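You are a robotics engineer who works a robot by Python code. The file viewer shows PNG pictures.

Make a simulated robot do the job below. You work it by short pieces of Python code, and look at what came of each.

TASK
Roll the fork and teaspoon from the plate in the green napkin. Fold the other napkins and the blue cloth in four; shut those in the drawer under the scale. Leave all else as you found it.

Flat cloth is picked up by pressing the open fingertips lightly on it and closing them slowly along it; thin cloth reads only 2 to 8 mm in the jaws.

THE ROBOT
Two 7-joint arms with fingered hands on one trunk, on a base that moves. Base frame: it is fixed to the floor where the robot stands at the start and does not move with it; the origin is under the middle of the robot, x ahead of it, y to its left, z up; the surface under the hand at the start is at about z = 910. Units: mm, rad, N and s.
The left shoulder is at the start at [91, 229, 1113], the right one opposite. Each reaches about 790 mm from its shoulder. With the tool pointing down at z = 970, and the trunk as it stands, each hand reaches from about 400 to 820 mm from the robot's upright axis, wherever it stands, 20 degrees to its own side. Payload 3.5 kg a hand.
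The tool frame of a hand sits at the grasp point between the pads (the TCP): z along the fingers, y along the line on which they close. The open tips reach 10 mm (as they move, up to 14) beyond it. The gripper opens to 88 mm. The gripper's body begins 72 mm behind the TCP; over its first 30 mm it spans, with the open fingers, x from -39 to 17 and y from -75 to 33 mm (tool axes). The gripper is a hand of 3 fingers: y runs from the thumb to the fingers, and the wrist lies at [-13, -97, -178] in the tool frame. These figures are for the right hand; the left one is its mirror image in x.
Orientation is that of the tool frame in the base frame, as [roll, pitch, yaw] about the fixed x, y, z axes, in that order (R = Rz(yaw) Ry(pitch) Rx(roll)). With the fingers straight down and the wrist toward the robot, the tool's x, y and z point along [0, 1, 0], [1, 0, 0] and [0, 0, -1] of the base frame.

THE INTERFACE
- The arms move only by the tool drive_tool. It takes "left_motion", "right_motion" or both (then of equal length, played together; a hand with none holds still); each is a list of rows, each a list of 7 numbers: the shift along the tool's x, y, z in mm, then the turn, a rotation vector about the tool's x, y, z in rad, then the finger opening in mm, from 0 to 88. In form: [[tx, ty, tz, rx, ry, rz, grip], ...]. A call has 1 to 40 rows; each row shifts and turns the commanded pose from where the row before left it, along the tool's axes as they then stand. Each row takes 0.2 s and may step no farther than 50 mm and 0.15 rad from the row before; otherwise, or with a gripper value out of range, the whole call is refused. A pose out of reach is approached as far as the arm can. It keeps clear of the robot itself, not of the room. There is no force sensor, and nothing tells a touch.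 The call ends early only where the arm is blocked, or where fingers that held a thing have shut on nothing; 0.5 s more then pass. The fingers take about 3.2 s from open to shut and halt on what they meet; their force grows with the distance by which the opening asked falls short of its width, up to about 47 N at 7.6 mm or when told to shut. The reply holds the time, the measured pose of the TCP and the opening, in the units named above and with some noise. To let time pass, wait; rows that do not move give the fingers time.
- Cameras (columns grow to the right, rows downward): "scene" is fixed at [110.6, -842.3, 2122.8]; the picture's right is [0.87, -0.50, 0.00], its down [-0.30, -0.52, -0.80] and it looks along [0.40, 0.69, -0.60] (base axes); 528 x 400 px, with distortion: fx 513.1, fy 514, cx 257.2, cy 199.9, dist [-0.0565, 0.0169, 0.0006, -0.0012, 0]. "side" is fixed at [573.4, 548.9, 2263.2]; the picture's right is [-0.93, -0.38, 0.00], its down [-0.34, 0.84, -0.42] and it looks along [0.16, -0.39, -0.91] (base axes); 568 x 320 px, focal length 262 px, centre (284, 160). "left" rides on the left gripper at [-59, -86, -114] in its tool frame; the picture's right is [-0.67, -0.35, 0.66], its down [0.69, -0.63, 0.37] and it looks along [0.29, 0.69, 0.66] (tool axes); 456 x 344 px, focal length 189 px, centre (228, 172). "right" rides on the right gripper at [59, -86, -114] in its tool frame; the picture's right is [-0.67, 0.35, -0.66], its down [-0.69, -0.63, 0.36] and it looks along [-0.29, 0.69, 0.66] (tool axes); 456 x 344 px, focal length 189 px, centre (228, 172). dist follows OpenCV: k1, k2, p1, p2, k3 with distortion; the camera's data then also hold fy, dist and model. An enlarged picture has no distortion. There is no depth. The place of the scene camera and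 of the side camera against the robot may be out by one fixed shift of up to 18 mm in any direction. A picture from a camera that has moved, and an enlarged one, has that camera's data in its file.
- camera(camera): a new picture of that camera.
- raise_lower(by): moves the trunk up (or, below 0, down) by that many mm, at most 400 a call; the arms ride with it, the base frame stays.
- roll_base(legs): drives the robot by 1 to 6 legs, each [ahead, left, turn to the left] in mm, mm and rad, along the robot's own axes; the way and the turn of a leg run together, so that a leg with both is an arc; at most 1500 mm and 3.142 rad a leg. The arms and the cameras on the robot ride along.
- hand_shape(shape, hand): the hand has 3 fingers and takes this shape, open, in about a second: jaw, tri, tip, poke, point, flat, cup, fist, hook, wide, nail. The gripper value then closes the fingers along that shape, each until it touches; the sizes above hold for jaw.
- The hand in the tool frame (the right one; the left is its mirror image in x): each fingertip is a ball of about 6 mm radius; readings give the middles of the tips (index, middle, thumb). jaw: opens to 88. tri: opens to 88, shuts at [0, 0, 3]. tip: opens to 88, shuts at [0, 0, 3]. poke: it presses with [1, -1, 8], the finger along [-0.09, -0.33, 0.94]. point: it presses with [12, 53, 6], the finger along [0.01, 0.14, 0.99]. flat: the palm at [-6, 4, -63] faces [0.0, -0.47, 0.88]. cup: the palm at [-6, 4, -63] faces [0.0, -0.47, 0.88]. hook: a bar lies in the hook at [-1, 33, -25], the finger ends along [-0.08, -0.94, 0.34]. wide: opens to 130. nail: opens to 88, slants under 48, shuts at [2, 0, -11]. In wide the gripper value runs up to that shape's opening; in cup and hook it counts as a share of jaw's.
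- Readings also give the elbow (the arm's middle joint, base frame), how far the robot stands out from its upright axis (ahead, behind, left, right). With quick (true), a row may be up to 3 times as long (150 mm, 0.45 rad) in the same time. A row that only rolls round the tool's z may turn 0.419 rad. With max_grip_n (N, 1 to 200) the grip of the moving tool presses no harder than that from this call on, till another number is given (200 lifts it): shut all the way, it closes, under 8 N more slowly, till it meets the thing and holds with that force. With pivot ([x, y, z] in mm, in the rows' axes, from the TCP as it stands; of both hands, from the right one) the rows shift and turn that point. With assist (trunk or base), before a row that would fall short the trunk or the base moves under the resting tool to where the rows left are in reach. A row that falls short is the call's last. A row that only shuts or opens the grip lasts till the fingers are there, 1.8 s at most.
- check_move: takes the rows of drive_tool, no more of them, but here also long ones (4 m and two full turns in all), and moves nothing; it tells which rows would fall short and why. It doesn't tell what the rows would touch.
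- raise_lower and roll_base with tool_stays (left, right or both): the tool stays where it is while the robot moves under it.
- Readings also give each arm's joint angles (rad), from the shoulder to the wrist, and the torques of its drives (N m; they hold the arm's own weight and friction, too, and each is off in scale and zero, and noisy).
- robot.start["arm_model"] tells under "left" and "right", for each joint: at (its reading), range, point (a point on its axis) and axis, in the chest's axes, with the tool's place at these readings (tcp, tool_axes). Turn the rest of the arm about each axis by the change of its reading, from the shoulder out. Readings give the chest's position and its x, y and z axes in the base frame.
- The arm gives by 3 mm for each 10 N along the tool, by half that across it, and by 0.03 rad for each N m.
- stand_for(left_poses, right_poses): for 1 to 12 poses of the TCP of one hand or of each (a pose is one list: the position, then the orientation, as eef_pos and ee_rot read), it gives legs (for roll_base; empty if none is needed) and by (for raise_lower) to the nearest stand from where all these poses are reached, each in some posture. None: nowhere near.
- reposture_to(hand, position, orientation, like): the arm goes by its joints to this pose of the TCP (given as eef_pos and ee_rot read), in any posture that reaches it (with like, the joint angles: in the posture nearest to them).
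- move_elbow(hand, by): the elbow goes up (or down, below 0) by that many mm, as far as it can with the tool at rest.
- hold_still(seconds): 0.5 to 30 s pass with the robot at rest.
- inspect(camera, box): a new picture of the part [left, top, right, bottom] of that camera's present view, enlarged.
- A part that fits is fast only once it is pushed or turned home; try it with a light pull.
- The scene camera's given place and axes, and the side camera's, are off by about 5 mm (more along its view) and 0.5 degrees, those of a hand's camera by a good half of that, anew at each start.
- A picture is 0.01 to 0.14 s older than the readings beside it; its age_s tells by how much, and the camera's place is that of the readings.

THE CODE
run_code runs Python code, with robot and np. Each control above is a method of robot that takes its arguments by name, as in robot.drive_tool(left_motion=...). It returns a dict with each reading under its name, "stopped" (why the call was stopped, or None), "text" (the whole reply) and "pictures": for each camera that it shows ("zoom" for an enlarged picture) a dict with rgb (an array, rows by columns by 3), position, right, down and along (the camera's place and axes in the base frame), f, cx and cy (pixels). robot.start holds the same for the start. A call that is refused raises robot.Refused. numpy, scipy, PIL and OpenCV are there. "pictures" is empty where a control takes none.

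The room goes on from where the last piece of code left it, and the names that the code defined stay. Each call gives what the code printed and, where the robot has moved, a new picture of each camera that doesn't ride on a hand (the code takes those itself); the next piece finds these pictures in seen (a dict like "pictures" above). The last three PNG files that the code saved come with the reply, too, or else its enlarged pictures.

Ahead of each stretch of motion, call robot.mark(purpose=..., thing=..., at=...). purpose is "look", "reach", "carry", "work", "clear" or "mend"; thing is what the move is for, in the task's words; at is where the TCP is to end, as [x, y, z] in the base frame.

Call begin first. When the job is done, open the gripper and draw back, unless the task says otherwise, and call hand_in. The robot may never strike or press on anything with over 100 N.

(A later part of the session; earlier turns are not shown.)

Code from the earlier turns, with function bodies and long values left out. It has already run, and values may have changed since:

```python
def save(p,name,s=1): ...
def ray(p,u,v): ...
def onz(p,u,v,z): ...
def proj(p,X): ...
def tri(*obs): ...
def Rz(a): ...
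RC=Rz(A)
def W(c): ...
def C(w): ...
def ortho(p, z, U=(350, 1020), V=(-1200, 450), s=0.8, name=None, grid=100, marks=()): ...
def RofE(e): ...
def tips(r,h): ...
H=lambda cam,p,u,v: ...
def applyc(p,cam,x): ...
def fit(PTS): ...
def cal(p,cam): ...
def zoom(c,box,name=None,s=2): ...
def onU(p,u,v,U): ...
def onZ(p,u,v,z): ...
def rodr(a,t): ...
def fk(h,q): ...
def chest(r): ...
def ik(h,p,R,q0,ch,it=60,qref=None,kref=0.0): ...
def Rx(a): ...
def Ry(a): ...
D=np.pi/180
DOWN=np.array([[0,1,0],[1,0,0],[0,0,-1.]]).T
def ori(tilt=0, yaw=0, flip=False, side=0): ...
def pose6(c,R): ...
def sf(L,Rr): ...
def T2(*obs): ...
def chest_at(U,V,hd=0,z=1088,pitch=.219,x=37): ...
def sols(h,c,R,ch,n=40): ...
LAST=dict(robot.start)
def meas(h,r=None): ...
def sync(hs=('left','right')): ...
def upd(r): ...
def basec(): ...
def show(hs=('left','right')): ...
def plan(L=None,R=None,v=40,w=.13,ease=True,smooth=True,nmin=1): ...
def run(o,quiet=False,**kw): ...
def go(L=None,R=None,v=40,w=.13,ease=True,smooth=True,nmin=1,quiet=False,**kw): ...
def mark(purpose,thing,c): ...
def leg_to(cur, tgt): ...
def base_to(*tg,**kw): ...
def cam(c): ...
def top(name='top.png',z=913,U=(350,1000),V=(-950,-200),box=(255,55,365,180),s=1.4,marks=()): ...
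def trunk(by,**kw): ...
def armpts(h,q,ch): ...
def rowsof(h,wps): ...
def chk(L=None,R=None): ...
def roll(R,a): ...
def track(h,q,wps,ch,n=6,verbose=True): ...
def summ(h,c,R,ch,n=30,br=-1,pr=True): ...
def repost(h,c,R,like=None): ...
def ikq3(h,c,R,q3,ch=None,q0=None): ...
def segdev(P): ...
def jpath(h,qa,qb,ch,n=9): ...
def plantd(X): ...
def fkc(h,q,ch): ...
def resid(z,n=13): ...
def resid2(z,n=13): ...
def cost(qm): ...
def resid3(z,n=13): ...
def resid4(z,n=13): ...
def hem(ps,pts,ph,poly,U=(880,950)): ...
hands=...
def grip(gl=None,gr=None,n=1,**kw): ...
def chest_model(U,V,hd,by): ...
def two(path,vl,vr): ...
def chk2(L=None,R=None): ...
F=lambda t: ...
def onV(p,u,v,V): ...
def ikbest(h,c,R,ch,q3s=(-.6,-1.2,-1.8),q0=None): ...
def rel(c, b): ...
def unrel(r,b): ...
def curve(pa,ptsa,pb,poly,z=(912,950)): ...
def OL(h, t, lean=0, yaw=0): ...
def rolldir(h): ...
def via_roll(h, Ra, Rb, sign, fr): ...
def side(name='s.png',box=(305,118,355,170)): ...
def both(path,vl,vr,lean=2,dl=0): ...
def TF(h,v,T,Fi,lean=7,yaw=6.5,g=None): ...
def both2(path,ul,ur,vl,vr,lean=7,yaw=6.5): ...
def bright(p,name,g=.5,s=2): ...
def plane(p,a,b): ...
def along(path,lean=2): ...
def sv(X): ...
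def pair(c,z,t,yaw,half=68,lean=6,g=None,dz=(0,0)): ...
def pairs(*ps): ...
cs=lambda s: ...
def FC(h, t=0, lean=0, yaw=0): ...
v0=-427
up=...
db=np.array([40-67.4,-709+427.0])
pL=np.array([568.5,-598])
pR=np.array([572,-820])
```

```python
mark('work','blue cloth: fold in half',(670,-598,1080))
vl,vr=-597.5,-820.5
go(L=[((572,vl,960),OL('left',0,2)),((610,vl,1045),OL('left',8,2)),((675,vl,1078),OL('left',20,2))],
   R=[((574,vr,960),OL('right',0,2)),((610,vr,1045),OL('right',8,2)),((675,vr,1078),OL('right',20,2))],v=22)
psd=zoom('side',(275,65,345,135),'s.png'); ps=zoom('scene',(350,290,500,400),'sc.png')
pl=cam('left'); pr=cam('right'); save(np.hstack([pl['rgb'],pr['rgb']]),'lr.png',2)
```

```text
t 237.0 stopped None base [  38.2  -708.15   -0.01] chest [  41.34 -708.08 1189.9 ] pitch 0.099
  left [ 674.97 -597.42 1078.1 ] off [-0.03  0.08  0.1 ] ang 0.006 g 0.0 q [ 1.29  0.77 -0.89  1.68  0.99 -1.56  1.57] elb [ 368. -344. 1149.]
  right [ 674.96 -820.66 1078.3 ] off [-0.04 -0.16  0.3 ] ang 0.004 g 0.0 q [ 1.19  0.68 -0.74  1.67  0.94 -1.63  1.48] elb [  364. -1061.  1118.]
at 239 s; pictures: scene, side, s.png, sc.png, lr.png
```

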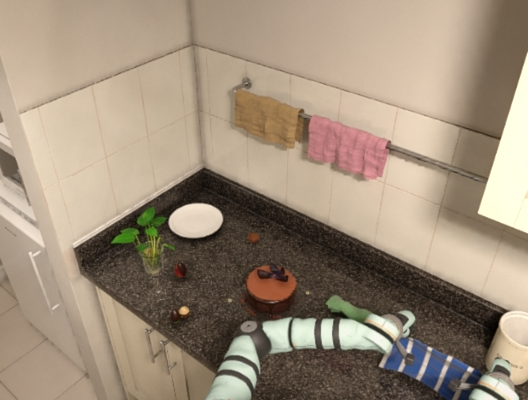

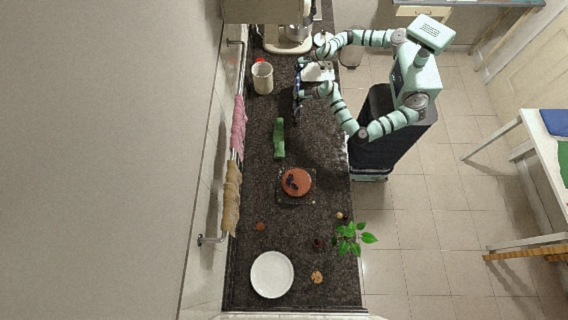

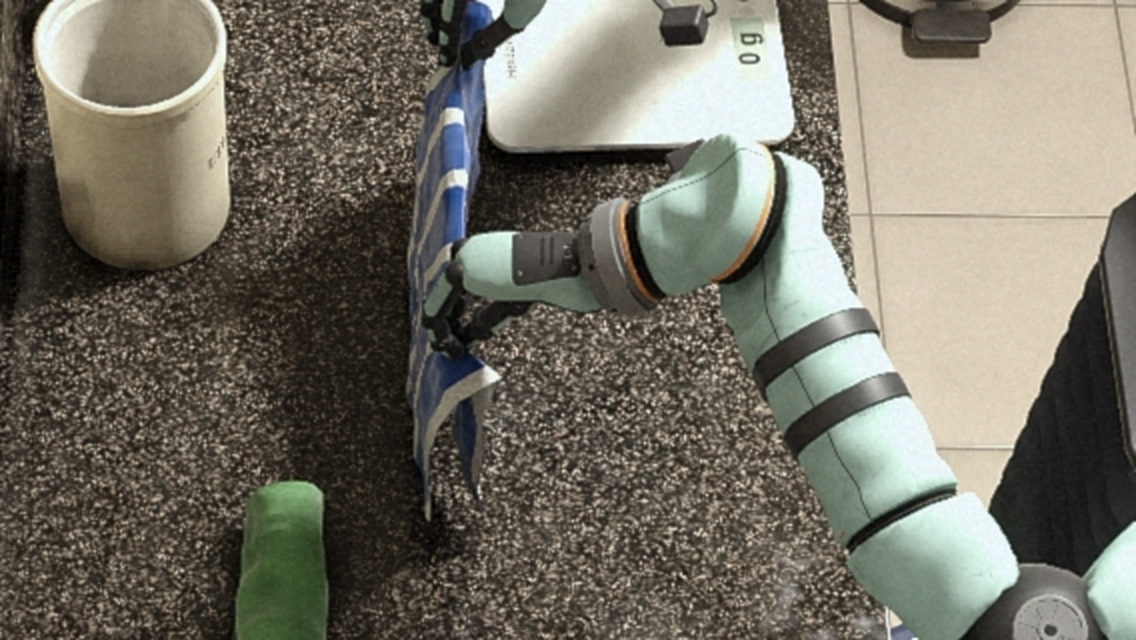

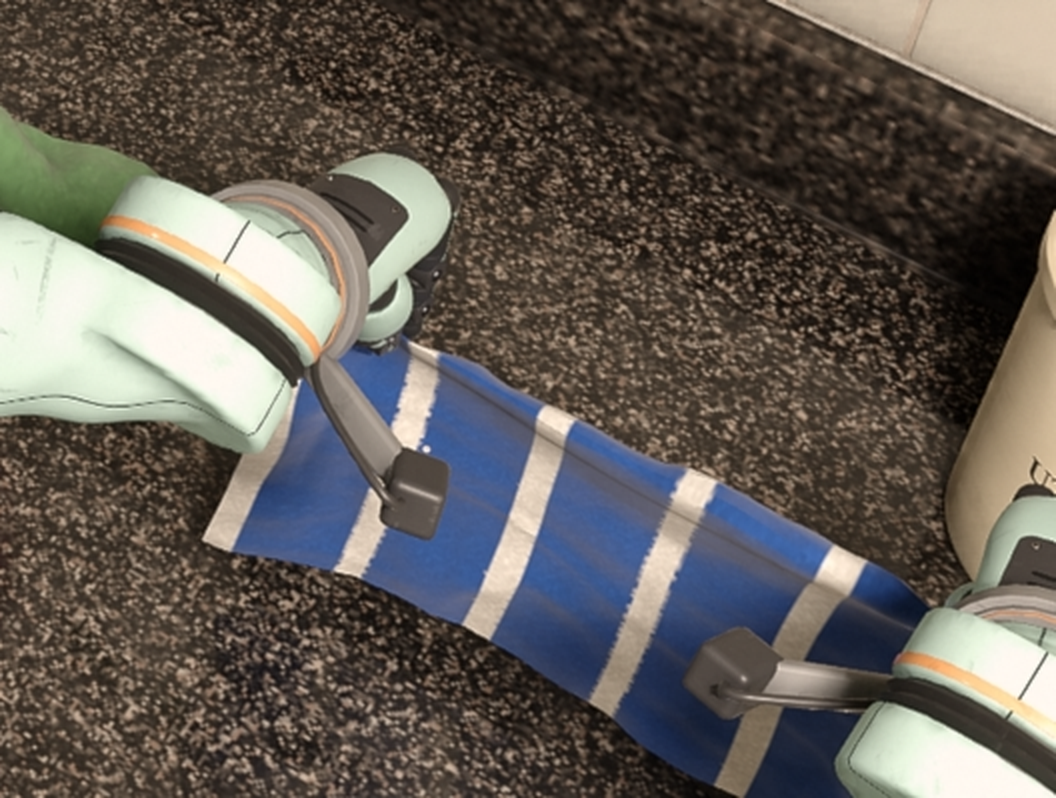

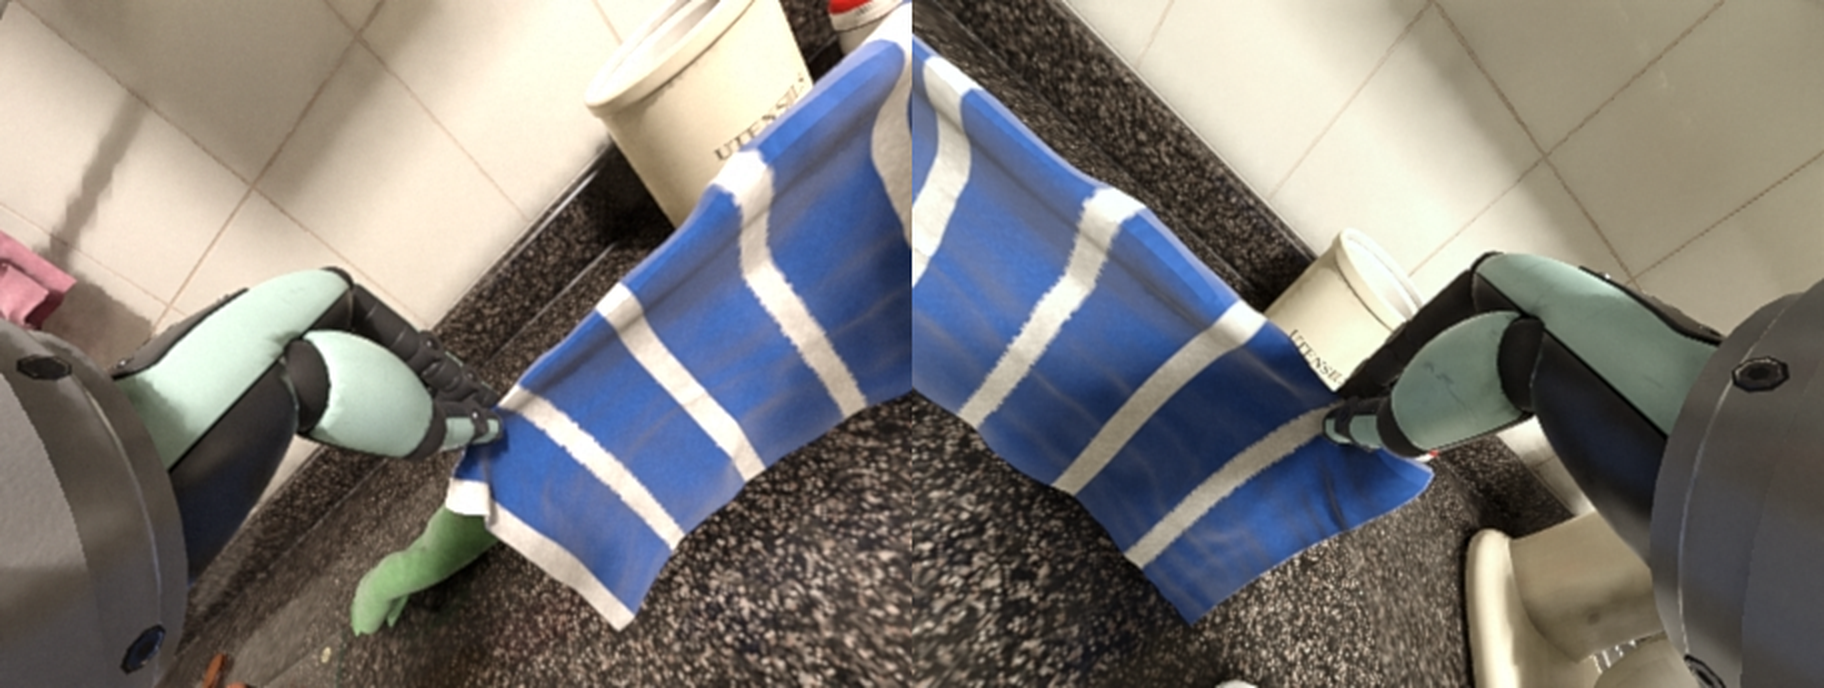

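```python
print('pedal',onZ(psd,945/2,25/2,25),'bin',onZ(psd,870/2,2/2,10),onZ(psd,1015/2,2/2,10))
print(T2((pl,623/2,630/2),(psd,480,498),(ps,203,540)))
mark('work','blue cloth: fold in half',(505,-598,927))
dd=both([(668,1058,22),(615,1022,28),(555,972,33),(512,938,35),(502,927.5,35)],vl,vr)
if chk2(**dd): go(**dd,v=24)
psd=zoom('side',(275,65,345,135),'s.png')
pl=cam('left'); pr=cam('right'); save(np.hstack([pl['rgb'],pr['rgb']]),'lr.png',2)
```

```text
pedal [   19.78 -1872.86    25.  ] bin [  104.41 -1923.96    10.  ] [  -75.13 -1926.03    10.  ]
(array([ 647.01, -563.19,  942.8 ]), [2.0, 7.2, 5.3])
t 242.2 stopped None base [  38.11 -708.12   -0.01] chest [  39.76 -708.   1189.7 ] pitch 0.098
  left [ 502.36 -597.    927.7 ] off [0.36 0.5  0.2 ] ang 0.002 g 0.0 q [ 0.73  0.8  -1.16  2.25  0.18 -1.77  2.05] elb [ 269. -295. 1019.]
  right [ 501.53 -820.14  927.7 ] off [-0.47  0.36  0.2 ] ang 0.006 g 0.0 q [ 0.6   0.73 -1.02  2.25  0.11 -1.7   1.87] elb [  241. -1114.   989.]
at 242 s; pictures: scene, side, s.png, lr.png
```

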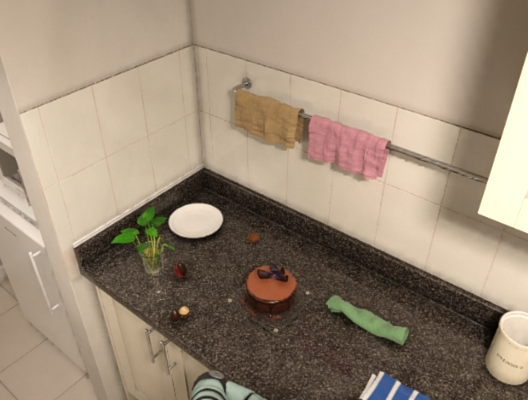

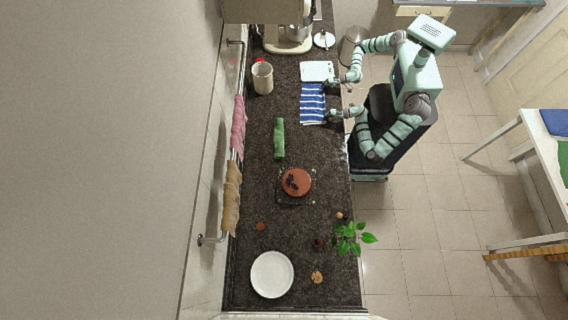

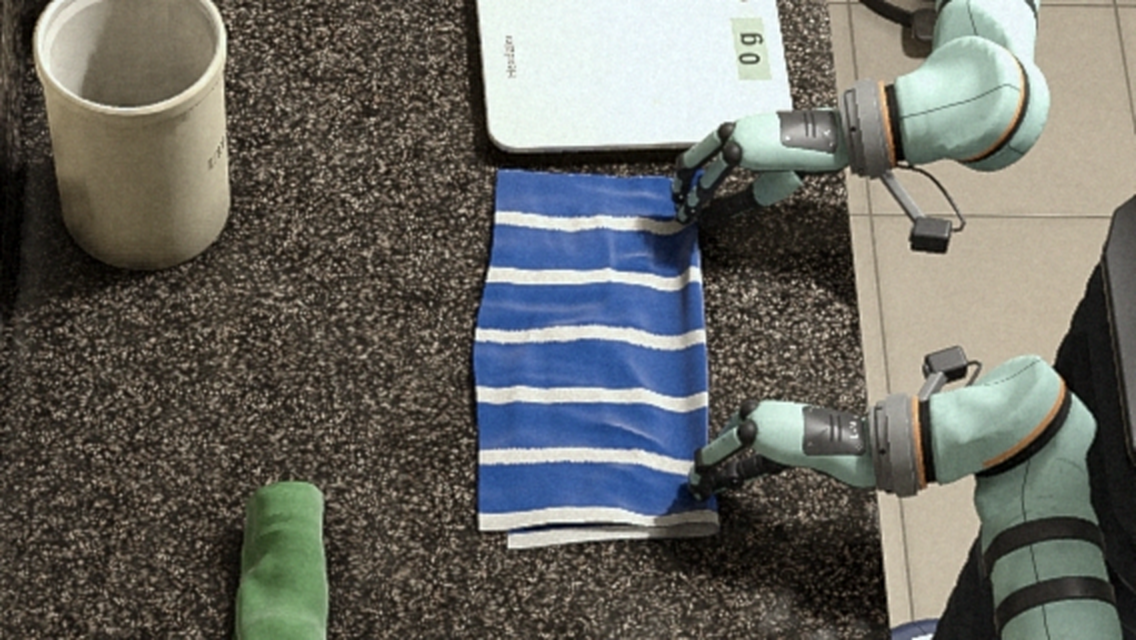

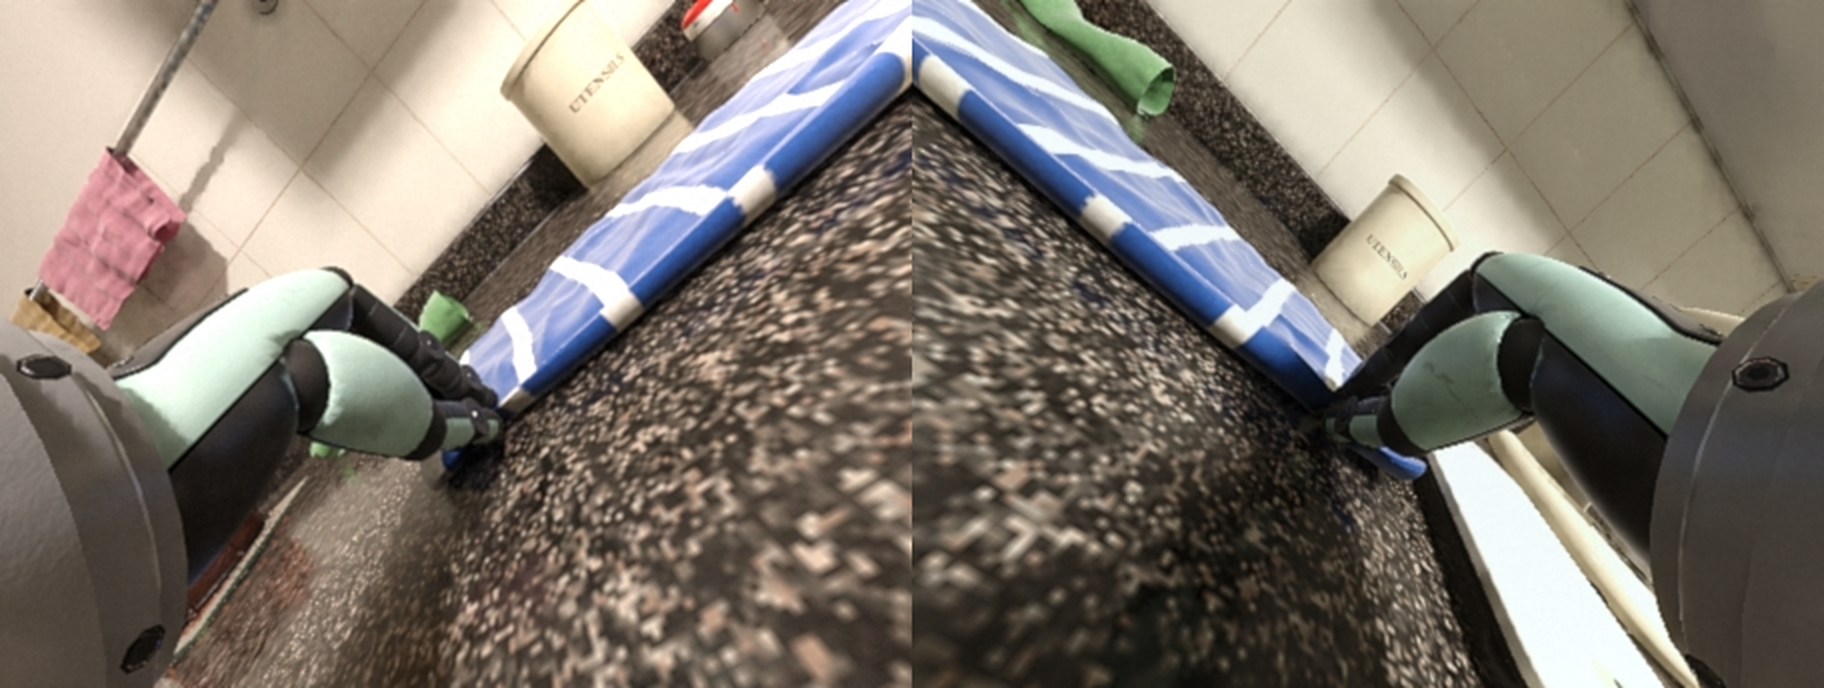

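```python
for n,(u,v,z) in dict(topL=(479,531,915),botL=(508,548,913),foldL=(718,530,925),topR=(497,170,914),topM=(476,340,915),foldM=(706,340,925),fold2=(709,405,925),fold4=(700,280,925)).items(): print(n,onZ(psd,u/2,v/2,z))
pt=top('top.png',U=(440,720),V=(-890,-520),s=2.8,z=915,box=(290,78,340,130))
a=zoom('side',(298,80,322,128),'s.png')
b=zoom('scene',(355,365,435,400),'sc.png')
```

```text
topL [ 651.65 -561.41  915.  ]
botL [ 632.58 -549.75  913.  ]
foldL [ 495.71 -557.73  925.  ]
topR [ 635.43 -865.79  914.  ]
topM [ 652.02 -716.03  915.  ]
foldM [ 495.84 -710.36  925.  ]
fold2 [ 496.54 -656.76  925.  ]
fold4 [ 497.41 -761.16  925.  ]
at 242 s; pictures: top.png, s.png, sc.png
```

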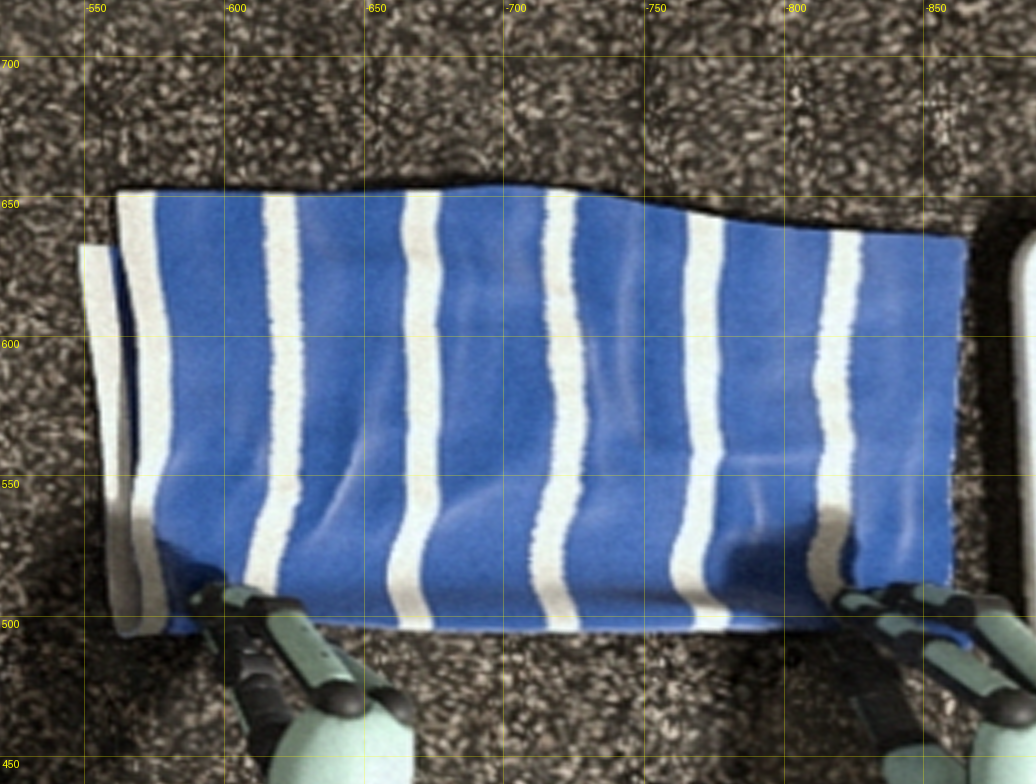

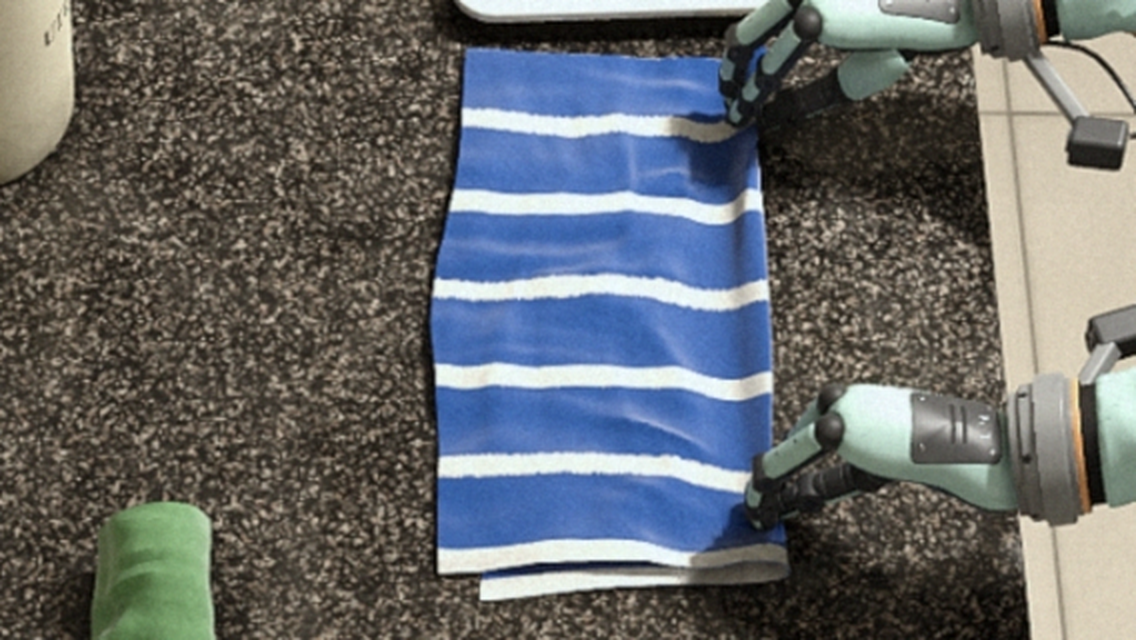

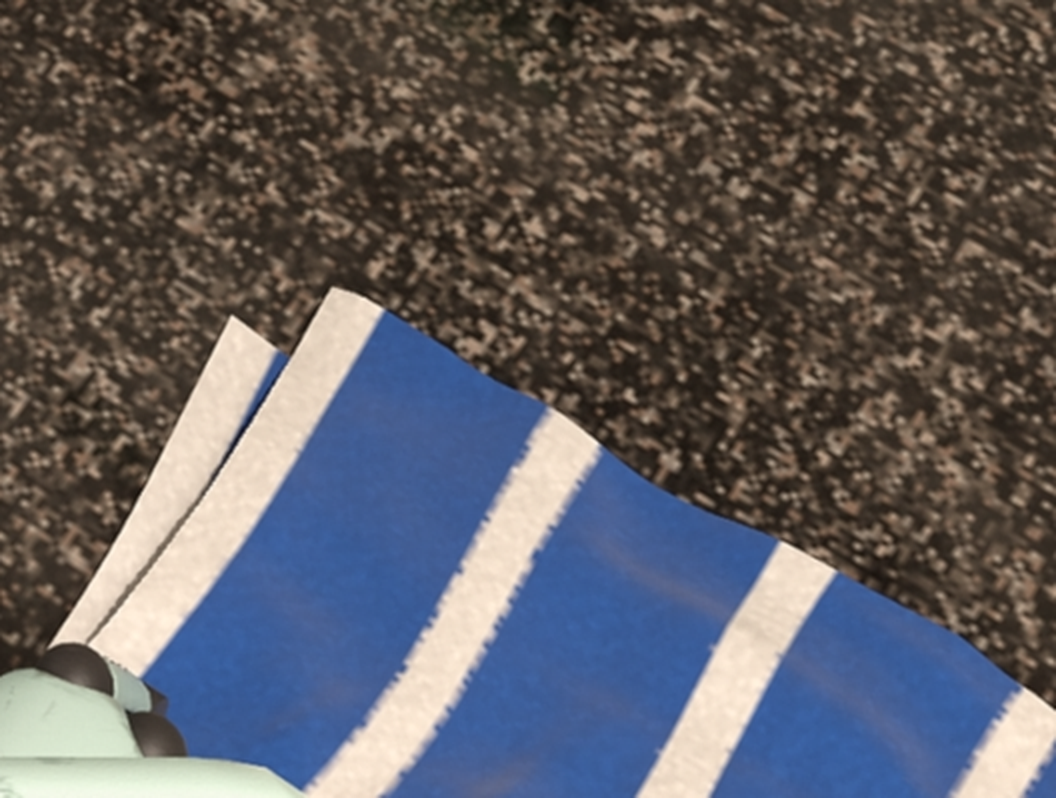

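```python
mark('clear','blue cloth',(480,-598,940))
go(**both([(499,931,34,20)],vl,vr),v=2,nmin=4,ease=False,quiet=True)
go(**both([(482,942,28,24)],vl,vr),v=9)
hands('h.png')
pt=top('top.png',U=(440,720),V=(-890,-520),s=2.8,z=915,box=(290,78,340,130))
def fc(path,ul,ur,dvl=0,dvr=0,dzl=0):
    return dict(L=[((ul,p[0]+dvl,p[1]+dzl),FC('left',p[2]))+tuple(p[3:]) for p in path],R=[((ur,p[0]+dvr,p[1]),FC('right',p[2]))+tuple(p[3:]) for p in path])
tr=dict(L=[((505,-575,985),OL('left',8,2,-40))],R=[((575,-740,995),OL('right',8,2,40))])
pk=fc([(-578,965,0),(-578,920,0)],517,612)
ca=fc([(-590,947,0),(-650,992,8),(-725,1000,20),(-795,965,30),(-828,930,32),(-850,945,28)],517,612)
cat=lambda *ds:{k:sum((x[k] for x in ds),[]) for k in 'LR'}
print(chk2(**cat(tr,pk,ca)))
```

```text
t 244.7 stopped None base [  38.2  -708.15   -0.01] chest [  39.66 -707.97 1189.7 ] pitch 0.098
  left [ 482.16 -597.14  941.5 ] off [ 0.16  0.36 -0.5 ] ang 0.004 g 25.2 q [ 0.71  0.79 -1.05  2.35  0.42 -1.9   1.99] elb [ 268. -296. 1016.]
  right [ 481.63 -820.61  942.1 ] off [-0.37 -0.11  0.1 ] ang 0.006 g 24.1 q [ 0.59  0.71 -0.92  2.34  0.36 -1.85  1.82] elb [  242. -1110.   986.]
right hand would fall short: row 2, 3 (row 2: the arm is stretched; short by 4.0 mm and 0.017 rad; another posture of the arm reaches the last pose; with assist the robot looks for a place from which the rows are in reach)
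left fingertips at the last pose, as now bent (base frame): [[789.0, -622.0, 933.0], [802.0, -617.0, 933.0], [782.0, -590.0, 952.0]]
right fingertips at the last pose, as now bent (base frame): [[866.0, -558.0, 951.0], [879.0, -553.0, 951.0], [883.0, -588.0, 934.0]]
False
at 245 s; pictures: scene, side, h.png, top.png
```

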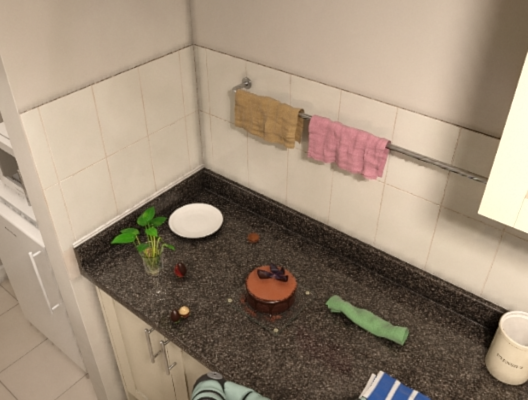

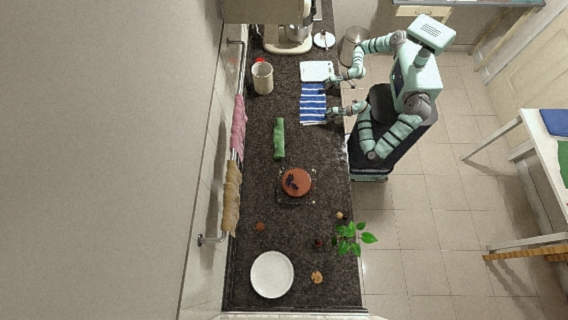

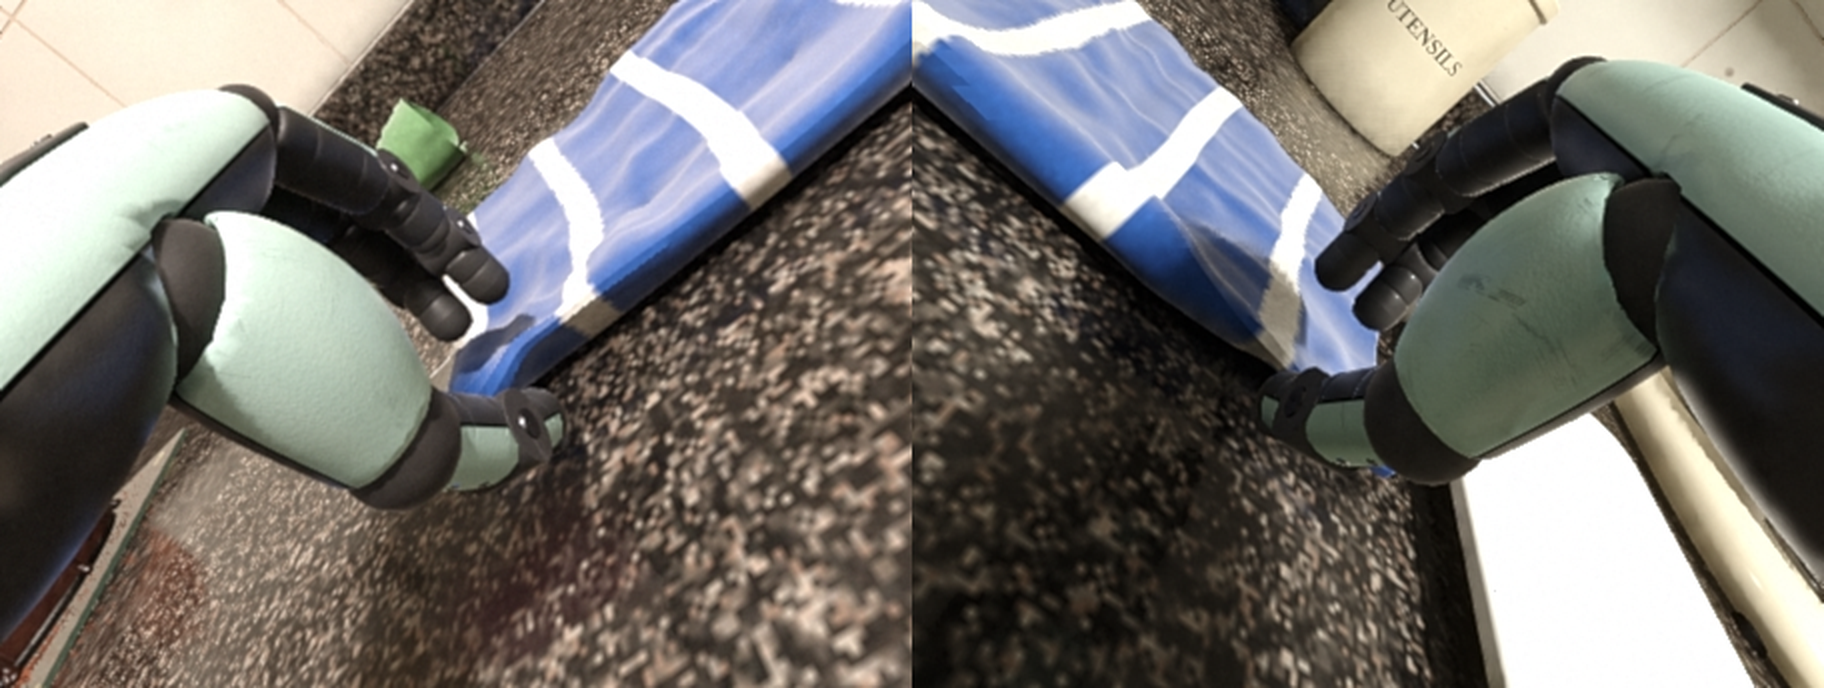

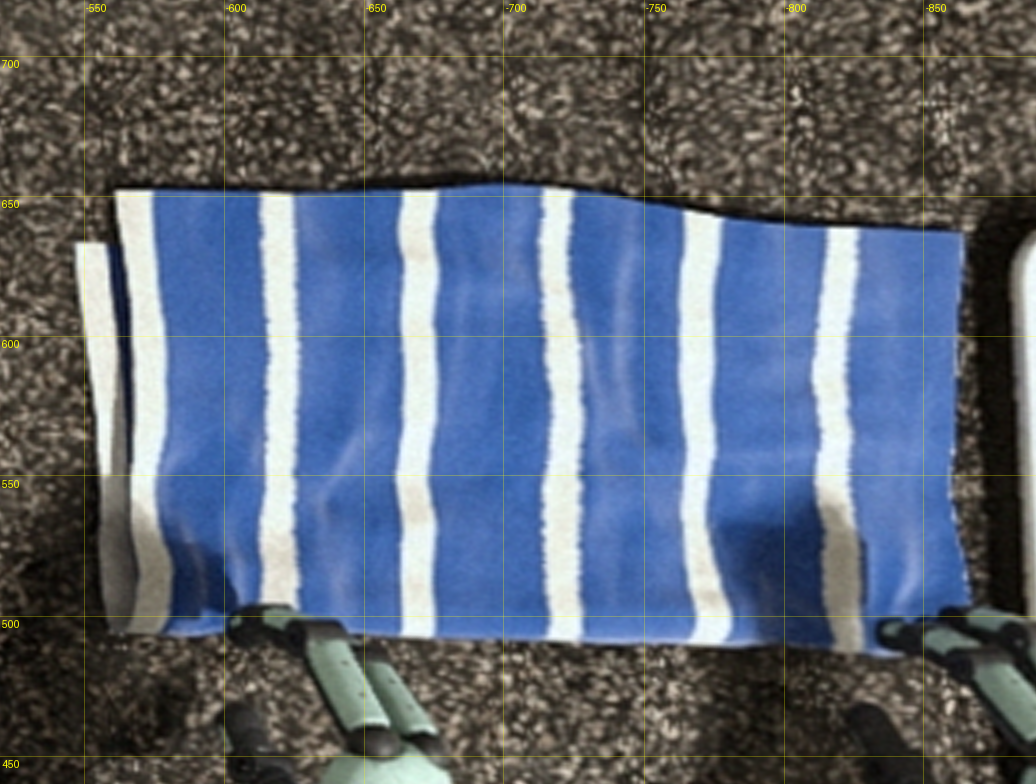

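```python
def fc(path,ul,ur,dvl=0,dvr=0,dzl=0,lean=5):
    return dict(L=[((ul,p[0]+dvl,p[1]+dzl),FC('left',p[2],lean))+tuple(p[3:]) for p in path],R=[((ur,p[0]+dvr,p[1]),FC('right',p[2],lean))+tuple(p[3:]) for p in path])
tr=dict(L=[((495,-580,980),OL('left',10,2,-35))],R=[((565,-750,990),OL('right',10,2,35))])
pk=fc([(-578,958,0),(-578,932,0)],519,610,dvl=-2)
dn=fc([(-578,920.5,0)],519,610,dvl=-2)
ca=fc([(-590,947,0),(-650,992,8),(-725,1000,20),(-795,965,30),(-828,930,32),(-850,945,28)],519,610)
ok=chk2(**cat(tr,pk,dn,ca)); print(ok)
if ok:
    mark('reach','blue cloth',(610,-578,920.5))
    go(**cat(tr,pk),v=30)
    hands('h.png')
    pt=top('top.png',U=(440,720),V=(-890,-480),s=2.6,z=915,box=(290,78,340,135))
    zoom('scene',(320,320,430,400),'sc.png')
    print(C(tips(LAST,'left')),C(tips(LAST,'right')))
```

```text
True
t 248.9 stopped None base [  38.2  -708.15   -0.01] chest [  41.84 -706.77 1188.9 ] pitch 0.100
  left [ 519.24 -579.92  931.7 ] off [ 0.24  0.08 -0.3 ] ang 0.006 g 25.2 q [ 1.19  1.04 -1.17  1.73  2.1  -1.05 -0.55] elb [ 322. -273. 1153.]
  right [ 610.61 -578.39  931.9 ] off [ 0.61 -0.39 -0.1 ] ang 0.006 g 24.1 q [ 1.45  0.03 -0.87  0.57  1.87 -1.29 -0.62] elb [ 376. -850. 1130.]
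[[ 514.81 -597.82  927.58]
 [ 528.2  -598.06  929.51]
 [ 520.07 -560.53  929.59]] [[ 606.34 -560.19  928.45]
 [ 619.6  -560.47  929.54]
 [ 611.   -597.69  929.92]]
at 249 s; pictures: scene, side, h.png, top.png, sc.png
```

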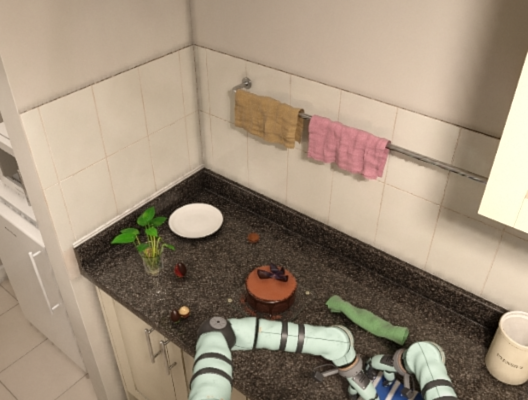

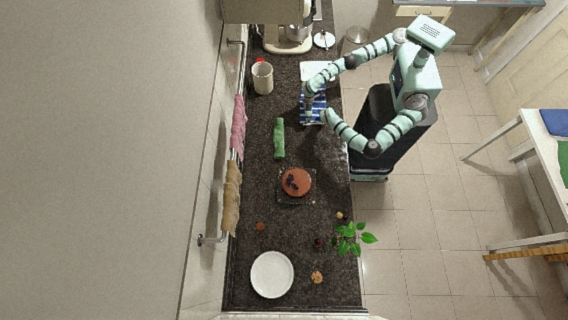

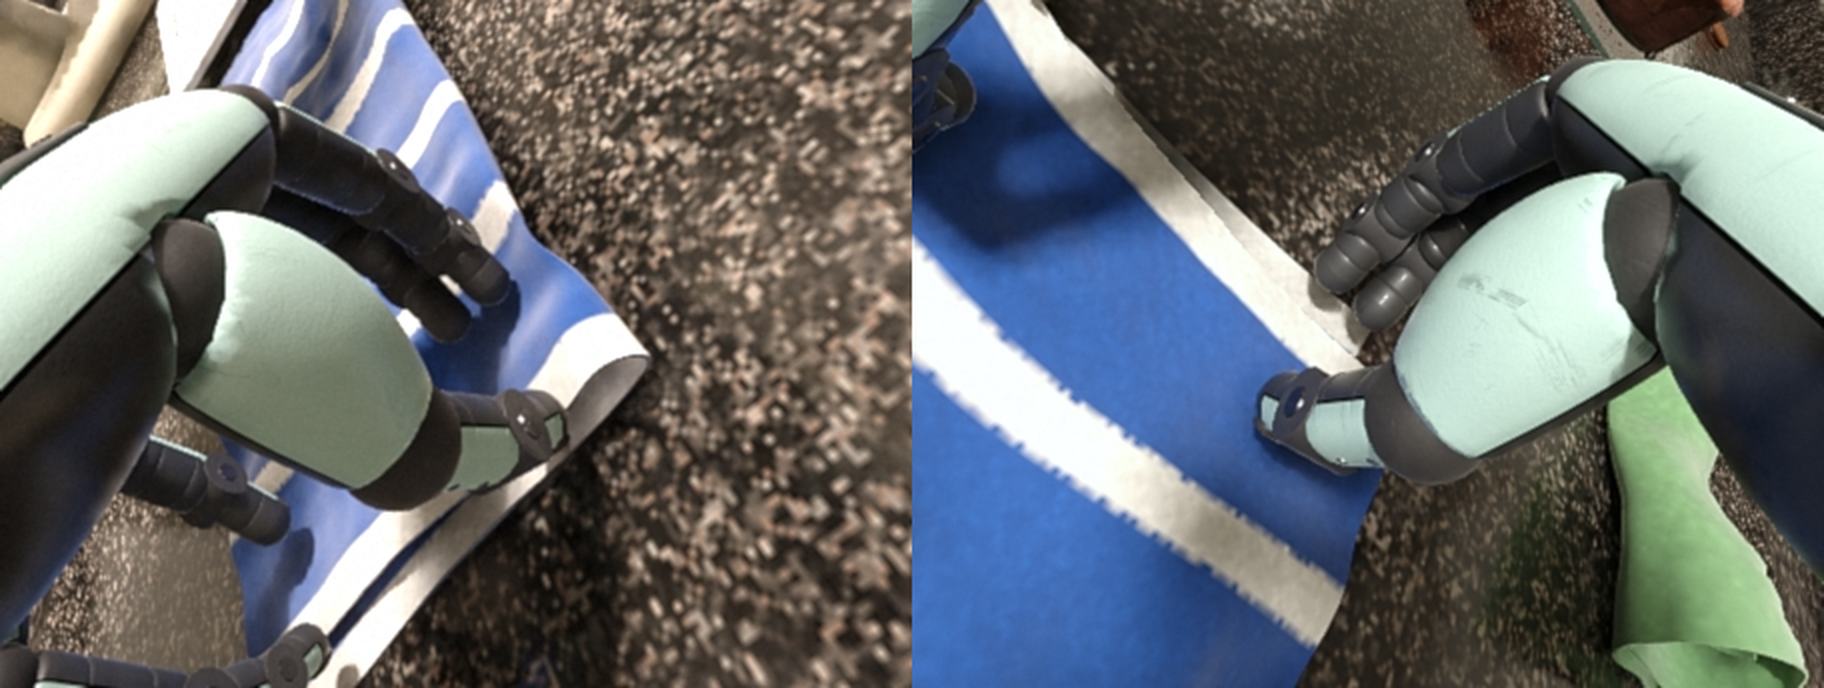

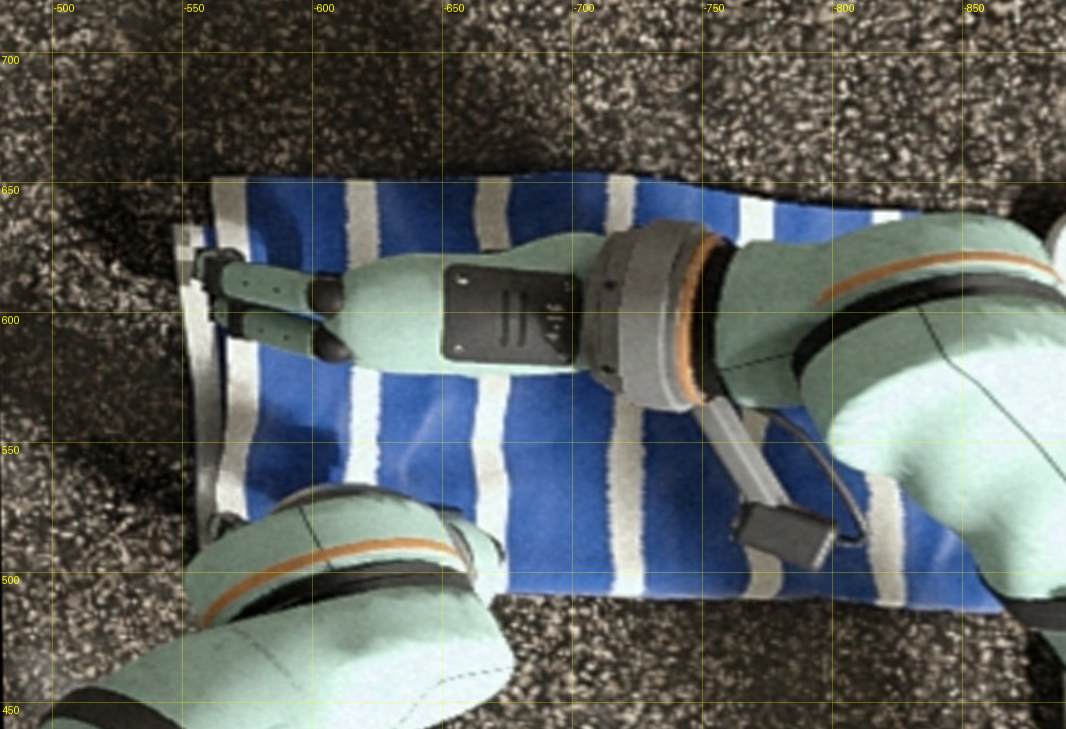

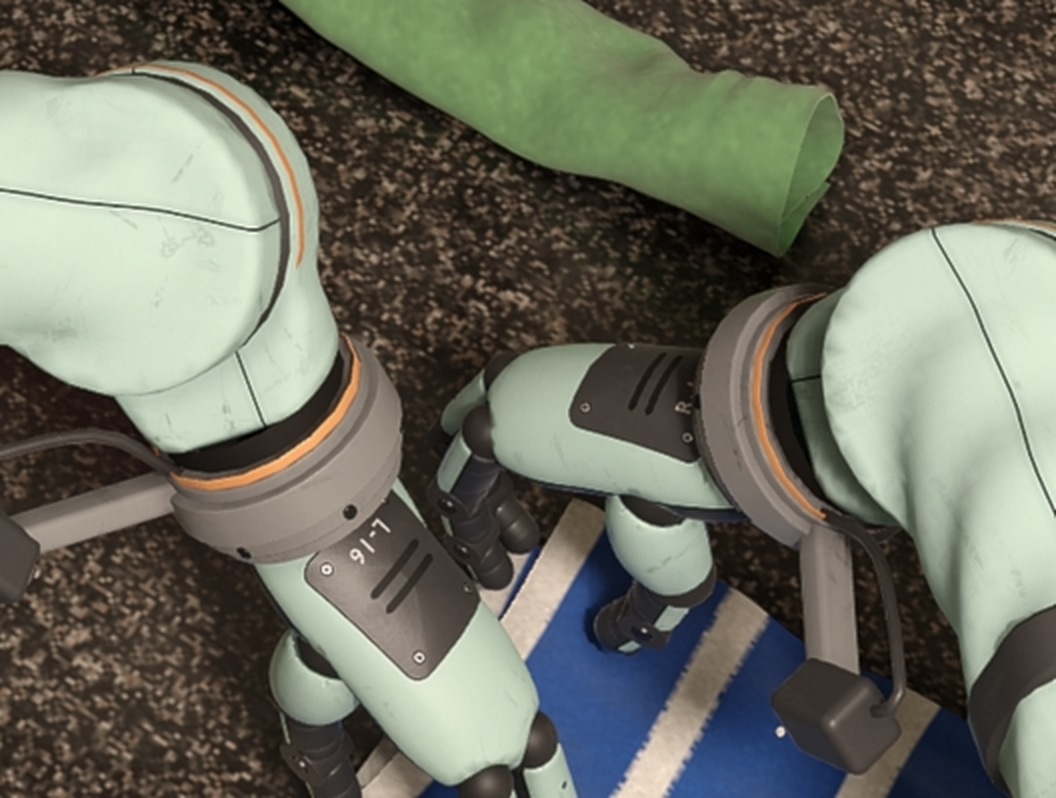

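```python
go(**fc([(-578,919.7,0)],519,610,dvl=-3,dzl=.7,lean=4),v=6)
mark('work','blue cloth: fold in four',(610,-828,930))
grip(0,0,n=2,max_grip_n=10)
print(C(tips(LAST,'left')),C(tips(LAST,'right')))
hands('h0.png')
go(**fc([(-582,935,0),(-600,958,2)],519,610,dvl=-2),v=12)
hands('h.png'); zoom('side',(298,100,335,135),'s.png')
```

```text
t 249.9 stopped None base [  38.2  -708.15   -0.01] chest [  40.48 -706.68 1189.1 ] pitch 0.099
  left [ 519.42 -580.85  922.1 ] off [0.42 0.15 1.7 ] ang 0.007 g 25.5 q [ 1.17  1.02 -1.18  1.7   2.11 -1.06 -0.57] elb [ 323. -277. 1146.]
  right [ 609.84 -577.88  920.9 ] off [-0.16  0.12  1.2 ] ang 0.004 g 24.4 q [ 1.46 -0.02 -0.85  0.47  1.88 -1.28 -0.69] elb [ 372. -838. 1130.]
t 251.9 stopped None base [  38.2  -708.15   -0.01] chest [  40.15 -706.98 1189.  ] pitch 0.099
  left [ 520.1  -581.01  923.6 ] off [ 1.1  -0.01  3.2 ] ang 0.007 g 0.0 q [ 1.18  1.02 -1.18  1.7   2.11 -1.06 -0.57] elb [ 324. -277. 1147.]
  right [ 609.8  -577.97  921.9 ] off [-0.2   0.03  2.2 ] ang 0.004 g 0.0 q [ 1.47 -0.02 -0.85  0.47  1.88 -1.29 -0.69] elb [ 372. -838. 1131.]
[[ 513.54 -583.01  918.63]
 [ 529.08 -584.36  919.96]
 [ 520.75 -572.13  919.18]] [[ 603.37 -575.99  919.06]
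 [ 620.65 -575.53  918.53]
 [ 610.4  -588.16  918.11]]
t 253.5 stopped None base [  38.2  -708.15   -0.01] chest [  41.73 -706.51 1188.9 ] pitch 0.100
  left [ 519.74 -601.12  957.7 ] off [ 0.74  0.88 -0.3 ] ang 0.008 g 0.0 q [ 1.28  1.01 -1.19  1.75  2.08 -1.1  -0.42] elb [ 335. -287. 1169.]
  right [ 609.7  -599.91  958.4 ] off [-0.3   0.09  0.4 ] ang 0.004 g 0.0 q [ 1.4   0.16 -0.86  0.8   1.87 -1.34 -0.51] elb [ 386. -892. 1124.]
at 254 s; pictures: scene, side, h0.png, h.png, s.png
```

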